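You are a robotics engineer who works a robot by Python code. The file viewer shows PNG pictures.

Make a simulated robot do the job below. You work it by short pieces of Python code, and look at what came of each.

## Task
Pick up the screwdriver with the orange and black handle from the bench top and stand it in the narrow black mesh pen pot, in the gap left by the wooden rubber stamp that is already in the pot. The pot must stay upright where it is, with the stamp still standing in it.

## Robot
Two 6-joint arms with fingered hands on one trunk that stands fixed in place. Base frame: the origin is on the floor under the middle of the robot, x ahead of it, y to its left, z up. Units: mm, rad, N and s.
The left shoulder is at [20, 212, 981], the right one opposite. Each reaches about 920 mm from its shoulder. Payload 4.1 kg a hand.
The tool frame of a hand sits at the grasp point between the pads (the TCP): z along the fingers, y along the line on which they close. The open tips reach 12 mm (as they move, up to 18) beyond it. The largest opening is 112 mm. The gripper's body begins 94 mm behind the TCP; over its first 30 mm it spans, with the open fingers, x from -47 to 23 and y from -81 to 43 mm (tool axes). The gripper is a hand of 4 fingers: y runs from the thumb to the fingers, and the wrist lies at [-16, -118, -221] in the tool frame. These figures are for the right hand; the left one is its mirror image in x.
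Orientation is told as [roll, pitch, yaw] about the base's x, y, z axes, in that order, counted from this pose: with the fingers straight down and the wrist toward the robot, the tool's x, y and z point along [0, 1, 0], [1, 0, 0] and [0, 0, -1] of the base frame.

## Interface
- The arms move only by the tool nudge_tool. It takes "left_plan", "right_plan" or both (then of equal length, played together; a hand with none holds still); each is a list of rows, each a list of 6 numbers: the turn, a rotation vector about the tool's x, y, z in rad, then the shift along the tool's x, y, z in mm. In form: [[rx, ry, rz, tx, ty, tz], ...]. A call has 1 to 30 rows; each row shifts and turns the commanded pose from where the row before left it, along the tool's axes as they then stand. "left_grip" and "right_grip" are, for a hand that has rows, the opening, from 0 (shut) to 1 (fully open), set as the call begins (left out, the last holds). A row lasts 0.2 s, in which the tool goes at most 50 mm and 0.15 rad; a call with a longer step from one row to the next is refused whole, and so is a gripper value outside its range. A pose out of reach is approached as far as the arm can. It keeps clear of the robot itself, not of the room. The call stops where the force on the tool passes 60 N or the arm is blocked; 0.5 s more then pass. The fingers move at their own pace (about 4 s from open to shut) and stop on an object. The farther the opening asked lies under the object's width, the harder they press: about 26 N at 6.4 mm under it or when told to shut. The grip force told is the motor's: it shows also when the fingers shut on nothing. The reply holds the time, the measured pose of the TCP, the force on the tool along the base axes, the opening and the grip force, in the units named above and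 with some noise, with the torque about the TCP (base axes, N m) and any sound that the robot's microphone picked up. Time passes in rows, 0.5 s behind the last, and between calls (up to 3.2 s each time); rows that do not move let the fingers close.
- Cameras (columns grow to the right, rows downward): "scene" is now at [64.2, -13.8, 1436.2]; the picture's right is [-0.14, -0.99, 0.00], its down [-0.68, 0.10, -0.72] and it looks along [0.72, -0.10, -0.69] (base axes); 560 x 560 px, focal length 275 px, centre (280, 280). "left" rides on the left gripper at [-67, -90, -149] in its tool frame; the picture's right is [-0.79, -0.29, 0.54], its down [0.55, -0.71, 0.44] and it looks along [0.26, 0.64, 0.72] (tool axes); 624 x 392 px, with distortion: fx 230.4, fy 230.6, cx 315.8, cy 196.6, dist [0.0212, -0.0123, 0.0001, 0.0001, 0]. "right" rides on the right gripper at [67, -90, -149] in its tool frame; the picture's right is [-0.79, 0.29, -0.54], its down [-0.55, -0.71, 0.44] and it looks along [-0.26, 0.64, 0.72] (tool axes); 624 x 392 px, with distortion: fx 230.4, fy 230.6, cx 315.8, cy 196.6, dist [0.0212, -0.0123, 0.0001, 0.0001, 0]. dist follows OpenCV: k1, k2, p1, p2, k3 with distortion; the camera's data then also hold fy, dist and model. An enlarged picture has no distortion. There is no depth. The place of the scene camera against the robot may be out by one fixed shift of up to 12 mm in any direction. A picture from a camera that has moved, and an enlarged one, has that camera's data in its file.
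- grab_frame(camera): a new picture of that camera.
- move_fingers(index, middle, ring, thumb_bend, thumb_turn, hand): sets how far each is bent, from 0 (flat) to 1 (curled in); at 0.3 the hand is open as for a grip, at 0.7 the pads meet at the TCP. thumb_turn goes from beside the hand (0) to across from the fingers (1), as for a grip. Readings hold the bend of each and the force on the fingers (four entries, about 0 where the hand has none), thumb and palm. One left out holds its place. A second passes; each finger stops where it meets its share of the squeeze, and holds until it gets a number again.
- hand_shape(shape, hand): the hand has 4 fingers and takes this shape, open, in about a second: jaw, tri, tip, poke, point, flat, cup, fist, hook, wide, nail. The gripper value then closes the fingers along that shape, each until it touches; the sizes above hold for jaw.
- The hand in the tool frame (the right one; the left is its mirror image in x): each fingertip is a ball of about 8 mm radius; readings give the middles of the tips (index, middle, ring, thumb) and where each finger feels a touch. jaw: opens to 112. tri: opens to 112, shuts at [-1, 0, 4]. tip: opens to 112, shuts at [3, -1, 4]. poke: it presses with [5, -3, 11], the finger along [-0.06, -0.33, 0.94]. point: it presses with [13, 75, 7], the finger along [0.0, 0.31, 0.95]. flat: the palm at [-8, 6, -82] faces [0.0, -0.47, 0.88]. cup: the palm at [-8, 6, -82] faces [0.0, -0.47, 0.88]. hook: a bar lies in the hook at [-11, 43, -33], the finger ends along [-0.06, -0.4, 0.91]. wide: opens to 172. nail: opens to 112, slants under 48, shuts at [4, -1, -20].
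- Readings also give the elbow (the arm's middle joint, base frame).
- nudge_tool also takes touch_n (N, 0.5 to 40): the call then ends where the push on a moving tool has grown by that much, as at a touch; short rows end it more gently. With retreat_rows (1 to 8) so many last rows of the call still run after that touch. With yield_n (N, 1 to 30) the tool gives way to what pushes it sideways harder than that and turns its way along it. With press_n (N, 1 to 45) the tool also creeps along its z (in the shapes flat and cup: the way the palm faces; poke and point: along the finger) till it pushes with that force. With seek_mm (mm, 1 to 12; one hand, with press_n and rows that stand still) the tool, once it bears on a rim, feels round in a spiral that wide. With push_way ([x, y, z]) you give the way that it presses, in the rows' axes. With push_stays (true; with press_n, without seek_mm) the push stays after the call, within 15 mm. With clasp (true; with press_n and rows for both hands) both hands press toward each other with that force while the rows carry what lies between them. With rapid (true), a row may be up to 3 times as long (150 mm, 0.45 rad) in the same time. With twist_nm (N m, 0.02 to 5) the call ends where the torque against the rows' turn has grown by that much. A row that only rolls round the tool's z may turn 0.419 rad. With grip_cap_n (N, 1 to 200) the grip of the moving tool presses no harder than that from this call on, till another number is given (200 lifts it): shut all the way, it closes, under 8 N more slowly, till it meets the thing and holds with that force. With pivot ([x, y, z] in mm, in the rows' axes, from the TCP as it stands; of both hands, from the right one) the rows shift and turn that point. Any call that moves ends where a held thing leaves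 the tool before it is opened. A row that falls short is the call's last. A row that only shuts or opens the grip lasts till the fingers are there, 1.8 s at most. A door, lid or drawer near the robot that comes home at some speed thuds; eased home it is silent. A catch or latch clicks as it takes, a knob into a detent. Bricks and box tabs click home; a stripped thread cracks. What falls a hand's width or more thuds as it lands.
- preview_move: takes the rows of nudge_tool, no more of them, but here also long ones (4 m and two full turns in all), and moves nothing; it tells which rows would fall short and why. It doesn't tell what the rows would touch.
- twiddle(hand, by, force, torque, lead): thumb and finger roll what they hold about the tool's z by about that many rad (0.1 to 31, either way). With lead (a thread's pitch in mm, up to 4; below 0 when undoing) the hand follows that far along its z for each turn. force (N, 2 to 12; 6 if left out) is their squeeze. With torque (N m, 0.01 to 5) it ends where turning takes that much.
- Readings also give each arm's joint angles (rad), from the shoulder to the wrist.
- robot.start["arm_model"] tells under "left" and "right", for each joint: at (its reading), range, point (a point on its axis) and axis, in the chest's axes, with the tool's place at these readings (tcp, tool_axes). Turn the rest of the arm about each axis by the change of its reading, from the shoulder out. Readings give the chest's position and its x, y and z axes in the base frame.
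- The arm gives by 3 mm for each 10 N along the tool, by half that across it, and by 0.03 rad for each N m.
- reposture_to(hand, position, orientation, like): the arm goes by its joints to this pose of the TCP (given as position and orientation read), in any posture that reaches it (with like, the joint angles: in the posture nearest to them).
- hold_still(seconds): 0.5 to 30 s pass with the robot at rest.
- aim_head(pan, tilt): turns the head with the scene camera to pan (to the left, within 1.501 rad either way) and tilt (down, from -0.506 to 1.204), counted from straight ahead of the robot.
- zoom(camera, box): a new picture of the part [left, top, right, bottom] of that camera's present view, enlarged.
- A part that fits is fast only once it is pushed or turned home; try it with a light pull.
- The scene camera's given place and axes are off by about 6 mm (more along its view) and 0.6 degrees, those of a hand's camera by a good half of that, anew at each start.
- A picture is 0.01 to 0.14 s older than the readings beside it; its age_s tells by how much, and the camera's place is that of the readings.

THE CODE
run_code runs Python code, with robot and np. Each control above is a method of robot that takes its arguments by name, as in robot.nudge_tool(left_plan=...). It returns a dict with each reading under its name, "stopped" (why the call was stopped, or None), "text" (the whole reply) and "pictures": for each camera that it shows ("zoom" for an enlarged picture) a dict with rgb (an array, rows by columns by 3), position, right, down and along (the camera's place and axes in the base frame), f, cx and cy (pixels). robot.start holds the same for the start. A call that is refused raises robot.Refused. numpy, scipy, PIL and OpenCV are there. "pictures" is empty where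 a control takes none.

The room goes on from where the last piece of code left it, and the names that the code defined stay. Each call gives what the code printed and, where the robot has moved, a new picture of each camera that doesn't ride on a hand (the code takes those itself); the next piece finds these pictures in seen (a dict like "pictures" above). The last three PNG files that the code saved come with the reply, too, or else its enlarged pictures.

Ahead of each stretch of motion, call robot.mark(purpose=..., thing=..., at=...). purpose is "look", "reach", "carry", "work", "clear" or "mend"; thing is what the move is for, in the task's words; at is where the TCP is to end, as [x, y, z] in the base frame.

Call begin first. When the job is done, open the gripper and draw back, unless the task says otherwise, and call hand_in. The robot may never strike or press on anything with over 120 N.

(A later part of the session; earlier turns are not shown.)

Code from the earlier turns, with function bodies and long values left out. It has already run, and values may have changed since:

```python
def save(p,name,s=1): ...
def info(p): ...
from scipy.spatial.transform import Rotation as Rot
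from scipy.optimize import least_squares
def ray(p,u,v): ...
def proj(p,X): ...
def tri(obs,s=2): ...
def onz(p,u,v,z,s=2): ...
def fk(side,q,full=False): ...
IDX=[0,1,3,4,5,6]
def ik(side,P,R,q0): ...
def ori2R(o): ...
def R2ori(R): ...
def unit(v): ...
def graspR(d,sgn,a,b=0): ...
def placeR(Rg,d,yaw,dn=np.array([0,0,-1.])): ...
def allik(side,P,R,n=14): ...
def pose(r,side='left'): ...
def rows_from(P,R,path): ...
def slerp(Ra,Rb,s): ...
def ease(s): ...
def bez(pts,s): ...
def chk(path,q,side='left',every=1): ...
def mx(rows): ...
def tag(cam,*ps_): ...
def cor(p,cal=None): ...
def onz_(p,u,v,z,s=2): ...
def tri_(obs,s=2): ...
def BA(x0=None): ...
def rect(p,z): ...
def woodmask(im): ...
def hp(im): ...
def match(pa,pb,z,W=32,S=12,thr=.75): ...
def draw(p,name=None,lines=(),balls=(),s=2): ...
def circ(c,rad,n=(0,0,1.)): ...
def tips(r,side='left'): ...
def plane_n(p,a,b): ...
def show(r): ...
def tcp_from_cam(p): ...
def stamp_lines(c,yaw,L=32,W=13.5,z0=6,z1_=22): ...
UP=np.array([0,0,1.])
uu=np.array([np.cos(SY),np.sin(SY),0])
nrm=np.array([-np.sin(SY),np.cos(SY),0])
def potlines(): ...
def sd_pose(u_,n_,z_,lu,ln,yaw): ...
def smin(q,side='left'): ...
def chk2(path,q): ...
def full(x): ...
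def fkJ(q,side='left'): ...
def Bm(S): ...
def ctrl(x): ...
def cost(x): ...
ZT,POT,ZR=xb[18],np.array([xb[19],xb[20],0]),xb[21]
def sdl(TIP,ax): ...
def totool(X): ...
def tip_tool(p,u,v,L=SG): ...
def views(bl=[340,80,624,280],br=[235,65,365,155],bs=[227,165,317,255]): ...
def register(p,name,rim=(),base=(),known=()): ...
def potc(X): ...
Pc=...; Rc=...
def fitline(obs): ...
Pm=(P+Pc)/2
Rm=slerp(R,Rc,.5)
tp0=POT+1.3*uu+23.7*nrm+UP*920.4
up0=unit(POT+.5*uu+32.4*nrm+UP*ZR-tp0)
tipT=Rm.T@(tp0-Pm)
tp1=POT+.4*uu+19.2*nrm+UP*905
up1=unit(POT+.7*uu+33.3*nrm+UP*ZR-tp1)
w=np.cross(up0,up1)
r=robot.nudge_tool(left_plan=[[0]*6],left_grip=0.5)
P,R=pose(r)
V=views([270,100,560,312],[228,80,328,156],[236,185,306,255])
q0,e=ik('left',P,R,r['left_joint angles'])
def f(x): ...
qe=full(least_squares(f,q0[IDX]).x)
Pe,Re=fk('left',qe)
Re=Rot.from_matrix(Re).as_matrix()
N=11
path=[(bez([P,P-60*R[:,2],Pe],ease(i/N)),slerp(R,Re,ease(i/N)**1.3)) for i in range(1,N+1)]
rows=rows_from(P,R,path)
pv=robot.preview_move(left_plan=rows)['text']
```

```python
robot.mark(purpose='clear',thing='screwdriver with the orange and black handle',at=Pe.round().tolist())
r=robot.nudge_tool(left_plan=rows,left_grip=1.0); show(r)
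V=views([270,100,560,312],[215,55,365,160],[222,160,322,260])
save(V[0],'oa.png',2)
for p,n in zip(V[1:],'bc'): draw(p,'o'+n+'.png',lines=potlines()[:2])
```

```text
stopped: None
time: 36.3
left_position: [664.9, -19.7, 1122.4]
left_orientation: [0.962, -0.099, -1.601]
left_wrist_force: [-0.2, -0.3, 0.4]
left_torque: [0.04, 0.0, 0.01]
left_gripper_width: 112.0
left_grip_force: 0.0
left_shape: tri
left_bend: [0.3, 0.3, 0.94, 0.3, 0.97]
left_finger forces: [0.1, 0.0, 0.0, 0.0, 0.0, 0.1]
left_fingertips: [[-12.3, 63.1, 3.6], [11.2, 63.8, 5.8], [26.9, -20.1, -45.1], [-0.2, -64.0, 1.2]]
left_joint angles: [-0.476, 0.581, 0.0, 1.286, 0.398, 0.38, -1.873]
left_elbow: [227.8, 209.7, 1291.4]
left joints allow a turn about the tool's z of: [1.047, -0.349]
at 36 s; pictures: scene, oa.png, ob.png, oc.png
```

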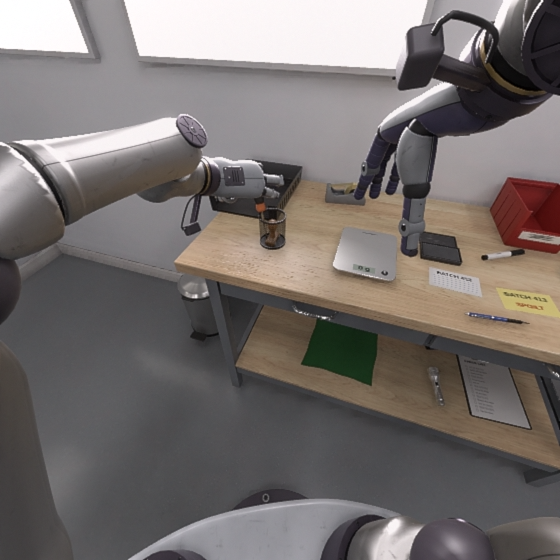

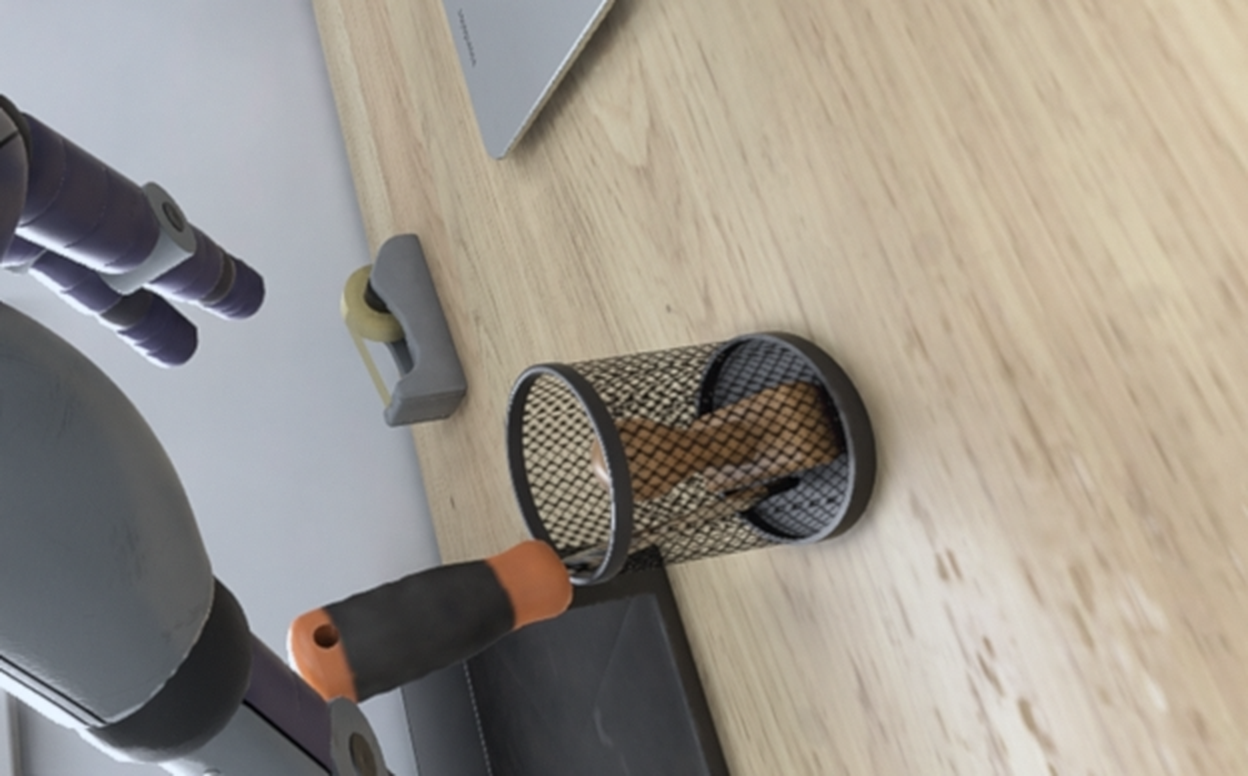

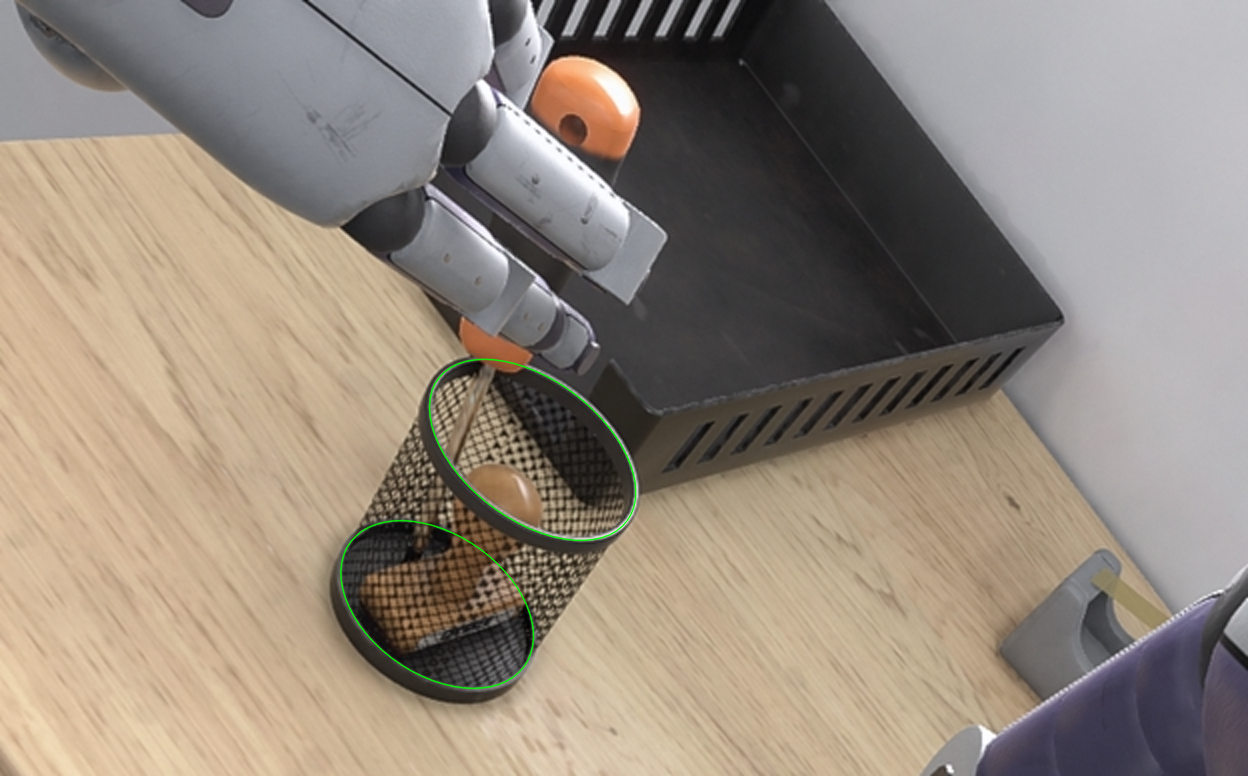

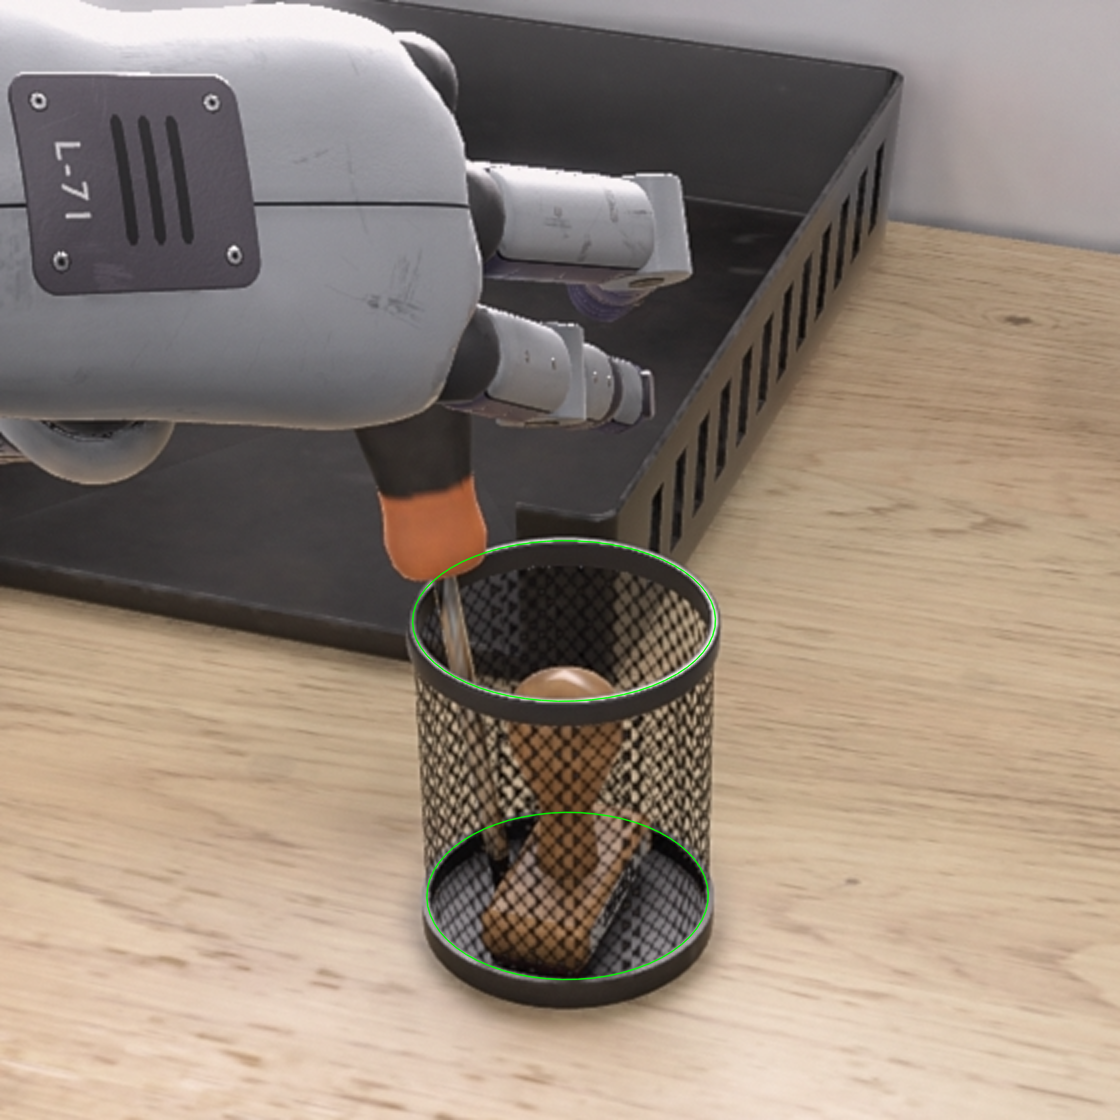

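```python
def oc(p):
    f=p['rgb'].astype(float); m=(f[...,0]>1.6*f[...,1])&(f[...,0]>110); m[:,300:]=False; y,x=np.nonzero(m); return round(x.mean(),2),round(y.mean(),2),m.sum()
r=robot.hold_still(seconds=2.0); print(r['stopped'],r['time'])
a=robot.zoom(camera='left',box=[270,100,560,312])['pictures']['zoom']; print(oc(V[0]),oc(a)); save(a,'oa.png',2)
```

```text
None 38.3
(np.float64(241.41), np.float64(299.88), np.int64(1269)) (np.float64(241.47), np.float64(299.81), np.int64(1257))
at 38 s; pictures: scene, oa.png
```

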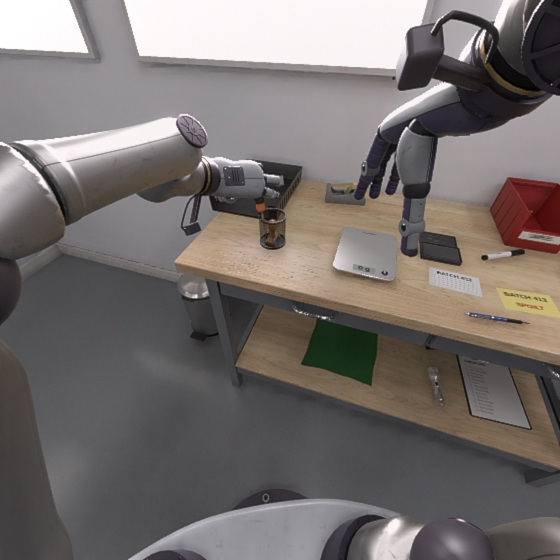

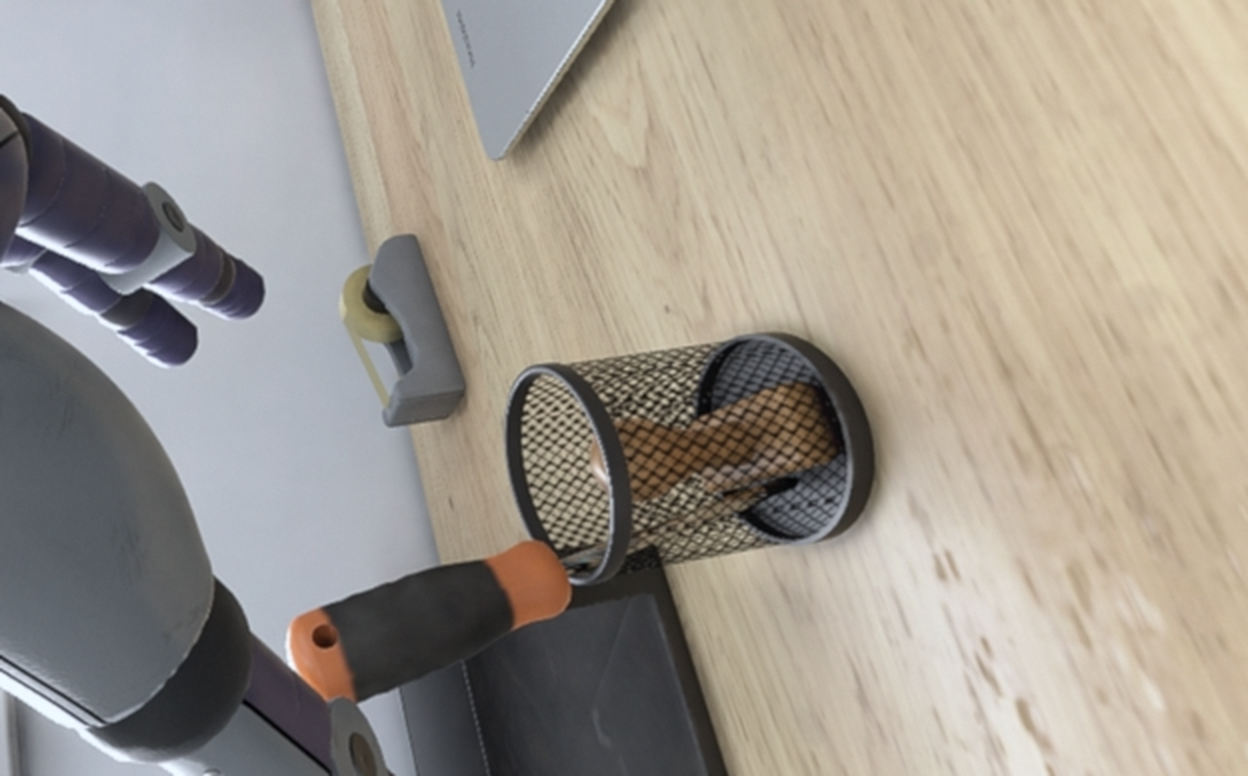

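Request:
hand_in()

```text
Handed in.
```

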